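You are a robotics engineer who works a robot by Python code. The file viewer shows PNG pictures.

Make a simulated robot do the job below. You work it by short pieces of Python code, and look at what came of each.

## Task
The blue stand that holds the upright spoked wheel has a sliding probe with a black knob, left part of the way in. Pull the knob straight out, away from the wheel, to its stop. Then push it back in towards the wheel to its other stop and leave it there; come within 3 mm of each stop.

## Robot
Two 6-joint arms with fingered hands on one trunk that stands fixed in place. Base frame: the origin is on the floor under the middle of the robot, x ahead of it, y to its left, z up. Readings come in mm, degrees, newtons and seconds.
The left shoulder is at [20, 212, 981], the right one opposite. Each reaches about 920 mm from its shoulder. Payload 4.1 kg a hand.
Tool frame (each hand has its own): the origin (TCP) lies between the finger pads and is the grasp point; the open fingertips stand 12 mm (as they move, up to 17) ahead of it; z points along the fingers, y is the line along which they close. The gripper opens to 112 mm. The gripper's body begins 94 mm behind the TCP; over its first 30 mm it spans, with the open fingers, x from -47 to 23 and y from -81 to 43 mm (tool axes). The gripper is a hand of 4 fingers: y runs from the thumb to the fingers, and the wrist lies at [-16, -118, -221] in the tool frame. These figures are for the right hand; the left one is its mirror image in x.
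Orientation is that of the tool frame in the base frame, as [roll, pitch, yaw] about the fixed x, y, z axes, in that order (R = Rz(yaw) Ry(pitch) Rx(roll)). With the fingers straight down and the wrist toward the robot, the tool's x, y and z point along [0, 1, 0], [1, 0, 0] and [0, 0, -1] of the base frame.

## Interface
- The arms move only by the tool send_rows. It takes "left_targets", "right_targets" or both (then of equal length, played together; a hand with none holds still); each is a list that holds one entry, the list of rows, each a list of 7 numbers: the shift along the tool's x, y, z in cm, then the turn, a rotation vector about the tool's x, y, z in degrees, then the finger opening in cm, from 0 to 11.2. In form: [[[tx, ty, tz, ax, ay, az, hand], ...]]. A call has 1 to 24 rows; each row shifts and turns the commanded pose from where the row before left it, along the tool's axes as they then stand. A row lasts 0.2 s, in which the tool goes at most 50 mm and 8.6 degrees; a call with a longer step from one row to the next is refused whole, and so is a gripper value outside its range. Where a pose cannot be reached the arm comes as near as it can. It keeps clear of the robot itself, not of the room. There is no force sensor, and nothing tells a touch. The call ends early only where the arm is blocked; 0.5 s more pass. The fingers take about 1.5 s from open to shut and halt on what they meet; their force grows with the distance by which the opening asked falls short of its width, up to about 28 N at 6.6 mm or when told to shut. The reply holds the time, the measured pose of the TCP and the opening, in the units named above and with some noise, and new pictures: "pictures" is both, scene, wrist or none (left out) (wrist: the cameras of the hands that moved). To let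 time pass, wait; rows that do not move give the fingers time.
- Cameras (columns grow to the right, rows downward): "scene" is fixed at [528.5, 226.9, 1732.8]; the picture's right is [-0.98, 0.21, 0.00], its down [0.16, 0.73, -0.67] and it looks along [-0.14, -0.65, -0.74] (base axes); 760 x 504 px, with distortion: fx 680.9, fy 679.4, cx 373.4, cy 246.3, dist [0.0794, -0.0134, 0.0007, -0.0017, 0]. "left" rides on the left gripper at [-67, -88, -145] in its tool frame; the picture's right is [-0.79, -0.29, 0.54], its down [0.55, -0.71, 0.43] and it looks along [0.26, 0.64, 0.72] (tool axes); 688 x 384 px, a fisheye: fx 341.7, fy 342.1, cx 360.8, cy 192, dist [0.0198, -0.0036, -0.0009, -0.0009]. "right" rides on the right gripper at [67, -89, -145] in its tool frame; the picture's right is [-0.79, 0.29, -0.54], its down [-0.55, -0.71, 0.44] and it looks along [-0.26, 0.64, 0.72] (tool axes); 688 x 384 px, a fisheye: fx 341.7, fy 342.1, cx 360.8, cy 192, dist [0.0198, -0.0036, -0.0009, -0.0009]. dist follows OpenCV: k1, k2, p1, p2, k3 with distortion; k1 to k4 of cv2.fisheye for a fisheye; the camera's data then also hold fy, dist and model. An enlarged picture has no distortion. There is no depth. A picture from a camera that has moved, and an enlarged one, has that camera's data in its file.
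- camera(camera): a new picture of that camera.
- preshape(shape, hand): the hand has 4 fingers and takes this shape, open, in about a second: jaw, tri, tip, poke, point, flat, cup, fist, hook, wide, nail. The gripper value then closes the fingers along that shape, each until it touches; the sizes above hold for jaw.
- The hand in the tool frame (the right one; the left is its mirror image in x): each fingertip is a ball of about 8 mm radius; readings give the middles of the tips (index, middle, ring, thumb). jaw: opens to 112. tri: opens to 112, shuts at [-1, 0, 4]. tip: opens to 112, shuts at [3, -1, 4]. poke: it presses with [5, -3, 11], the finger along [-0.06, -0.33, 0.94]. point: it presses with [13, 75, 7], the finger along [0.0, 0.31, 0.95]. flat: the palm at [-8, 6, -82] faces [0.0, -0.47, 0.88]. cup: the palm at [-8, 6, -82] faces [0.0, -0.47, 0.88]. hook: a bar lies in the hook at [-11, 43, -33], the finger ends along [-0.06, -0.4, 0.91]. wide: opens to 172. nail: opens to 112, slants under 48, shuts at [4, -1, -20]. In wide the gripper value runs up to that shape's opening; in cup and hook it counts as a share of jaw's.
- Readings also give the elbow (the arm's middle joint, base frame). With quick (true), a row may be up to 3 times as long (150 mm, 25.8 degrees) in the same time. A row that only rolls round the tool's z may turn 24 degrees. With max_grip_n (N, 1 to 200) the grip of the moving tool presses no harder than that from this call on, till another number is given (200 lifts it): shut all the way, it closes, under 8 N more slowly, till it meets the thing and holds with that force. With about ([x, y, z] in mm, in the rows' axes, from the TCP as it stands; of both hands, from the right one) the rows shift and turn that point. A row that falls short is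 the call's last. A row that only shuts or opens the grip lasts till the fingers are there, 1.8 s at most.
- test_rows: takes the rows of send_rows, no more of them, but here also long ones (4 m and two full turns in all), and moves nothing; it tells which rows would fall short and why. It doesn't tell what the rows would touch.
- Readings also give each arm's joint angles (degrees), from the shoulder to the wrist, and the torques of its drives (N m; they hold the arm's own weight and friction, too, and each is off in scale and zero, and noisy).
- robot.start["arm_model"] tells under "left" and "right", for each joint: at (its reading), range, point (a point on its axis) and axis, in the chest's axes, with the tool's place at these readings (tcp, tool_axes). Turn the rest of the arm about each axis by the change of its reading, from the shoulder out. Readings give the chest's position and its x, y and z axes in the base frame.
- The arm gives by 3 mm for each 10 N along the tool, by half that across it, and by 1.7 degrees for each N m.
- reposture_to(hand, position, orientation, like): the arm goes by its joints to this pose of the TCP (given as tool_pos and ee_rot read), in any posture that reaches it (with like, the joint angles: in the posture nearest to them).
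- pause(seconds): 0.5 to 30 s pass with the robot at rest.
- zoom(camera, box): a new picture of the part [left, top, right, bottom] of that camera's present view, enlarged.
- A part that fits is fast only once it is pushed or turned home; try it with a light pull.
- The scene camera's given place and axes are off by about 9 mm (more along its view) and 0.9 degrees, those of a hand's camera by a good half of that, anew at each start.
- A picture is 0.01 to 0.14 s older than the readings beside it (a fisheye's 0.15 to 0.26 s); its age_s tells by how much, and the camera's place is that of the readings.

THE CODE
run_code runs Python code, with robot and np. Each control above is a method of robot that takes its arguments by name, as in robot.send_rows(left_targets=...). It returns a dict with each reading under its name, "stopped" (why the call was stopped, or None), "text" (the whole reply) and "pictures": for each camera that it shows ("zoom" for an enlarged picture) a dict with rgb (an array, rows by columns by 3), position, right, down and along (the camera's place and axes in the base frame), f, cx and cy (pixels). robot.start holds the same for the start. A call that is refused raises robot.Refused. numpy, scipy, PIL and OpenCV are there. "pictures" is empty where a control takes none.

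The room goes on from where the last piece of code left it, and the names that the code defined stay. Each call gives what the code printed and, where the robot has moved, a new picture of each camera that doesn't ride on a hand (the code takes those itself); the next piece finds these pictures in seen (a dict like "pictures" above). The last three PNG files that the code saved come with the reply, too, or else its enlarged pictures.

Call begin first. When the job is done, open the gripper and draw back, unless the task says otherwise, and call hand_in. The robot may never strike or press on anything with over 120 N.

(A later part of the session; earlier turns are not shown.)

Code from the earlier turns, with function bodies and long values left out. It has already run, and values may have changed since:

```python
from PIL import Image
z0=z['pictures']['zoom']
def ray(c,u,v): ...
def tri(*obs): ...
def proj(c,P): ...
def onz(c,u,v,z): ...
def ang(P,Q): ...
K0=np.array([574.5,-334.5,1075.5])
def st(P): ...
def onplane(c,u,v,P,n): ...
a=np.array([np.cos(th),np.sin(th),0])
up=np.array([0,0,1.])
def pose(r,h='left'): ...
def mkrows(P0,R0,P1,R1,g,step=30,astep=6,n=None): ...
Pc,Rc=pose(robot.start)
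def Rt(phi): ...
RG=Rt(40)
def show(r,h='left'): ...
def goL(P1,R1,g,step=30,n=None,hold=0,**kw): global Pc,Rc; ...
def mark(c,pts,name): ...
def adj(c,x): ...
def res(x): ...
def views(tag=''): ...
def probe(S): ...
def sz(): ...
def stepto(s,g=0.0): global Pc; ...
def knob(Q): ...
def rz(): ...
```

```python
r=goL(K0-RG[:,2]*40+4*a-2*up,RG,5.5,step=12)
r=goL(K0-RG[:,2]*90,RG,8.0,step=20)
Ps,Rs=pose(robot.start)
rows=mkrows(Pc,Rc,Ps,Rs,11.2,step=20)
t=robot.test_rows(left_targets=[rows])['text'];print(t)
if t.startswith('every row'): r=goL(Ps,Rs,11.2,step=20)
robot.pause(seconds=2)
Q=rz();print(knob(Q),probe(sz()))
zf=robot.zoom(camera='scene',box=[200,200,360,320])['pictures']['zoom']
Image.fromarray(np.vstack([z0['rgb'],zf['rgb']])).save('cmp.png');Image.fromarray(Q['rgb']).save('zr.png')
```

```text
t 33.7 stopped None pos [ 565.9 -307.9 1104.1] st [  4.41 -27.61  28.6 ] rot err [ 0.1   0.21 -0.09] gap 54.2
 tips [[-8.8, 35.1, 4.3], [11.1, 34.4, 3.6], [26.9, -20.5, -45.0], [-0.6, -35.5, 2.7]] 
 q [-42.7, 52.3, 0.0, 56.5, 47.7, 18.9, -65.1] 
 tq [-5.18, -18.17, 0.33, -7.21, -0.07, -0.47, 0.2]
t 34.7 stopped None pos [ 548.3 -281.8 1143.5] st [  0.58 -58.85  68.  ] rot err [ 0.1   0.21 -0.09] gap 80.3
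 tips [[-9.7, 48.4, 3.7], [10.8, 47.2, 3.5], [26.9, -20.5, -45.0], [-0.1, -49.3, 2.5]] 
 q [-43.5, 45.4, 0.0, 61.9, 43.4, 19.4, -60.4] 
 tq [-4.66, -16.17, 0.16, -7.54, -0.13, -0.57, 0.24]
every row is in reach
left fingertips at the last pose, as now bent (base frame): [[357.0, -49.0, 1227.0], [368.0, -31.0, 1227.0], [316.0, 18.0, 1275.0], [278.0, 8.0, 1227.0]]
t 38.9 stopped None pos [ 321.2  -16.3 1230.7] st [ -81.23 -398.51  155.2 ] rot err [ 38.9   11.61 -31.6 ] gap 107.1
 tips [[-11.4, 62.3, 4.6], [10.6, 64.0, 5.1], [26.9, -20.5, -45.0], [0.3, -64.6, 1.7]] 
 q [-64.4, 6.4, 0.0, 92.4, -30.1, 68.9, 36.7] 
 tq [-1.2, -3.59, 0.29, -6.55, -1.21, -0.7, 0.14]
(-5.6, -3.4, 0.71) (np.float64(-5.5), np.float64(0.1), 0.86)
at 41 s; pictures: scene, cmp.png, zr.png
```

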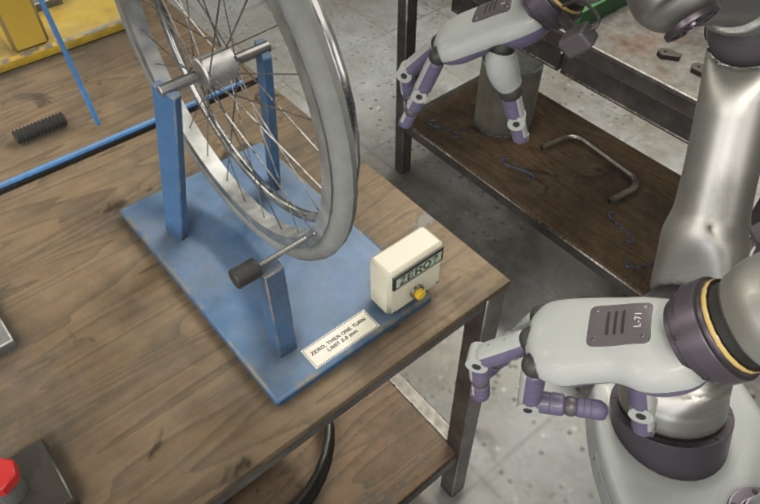

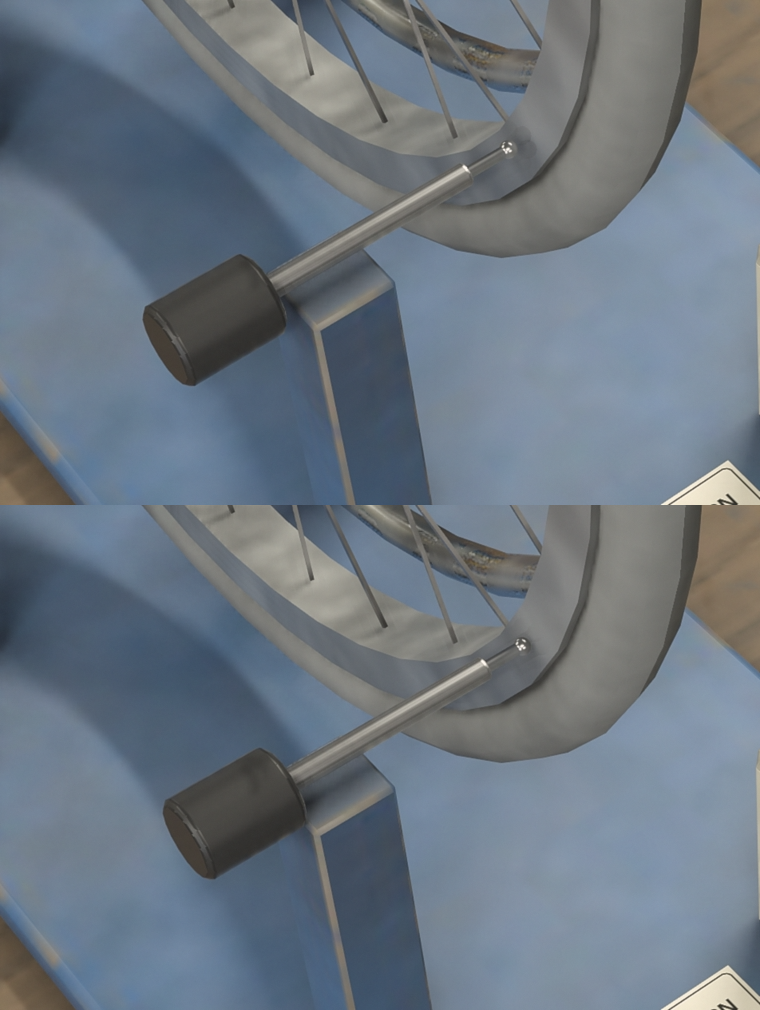

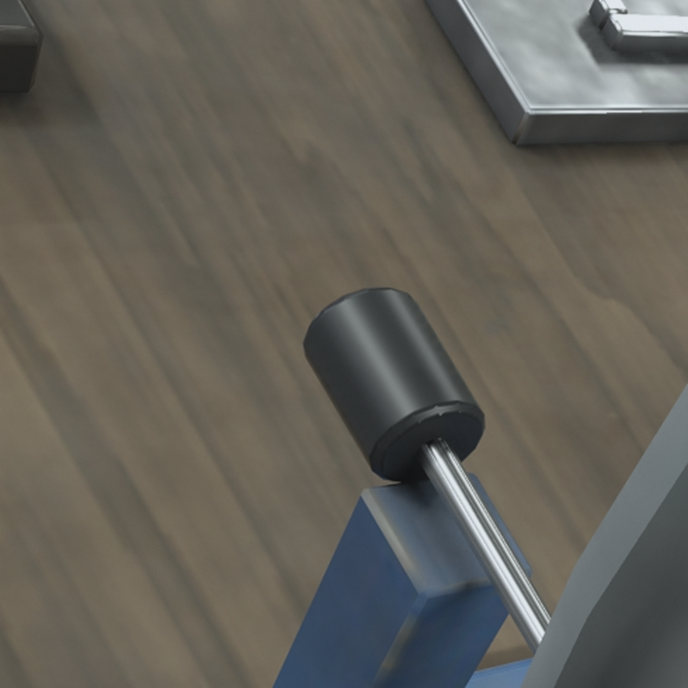

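Request:
hand_in()

```text
Handed in.
```

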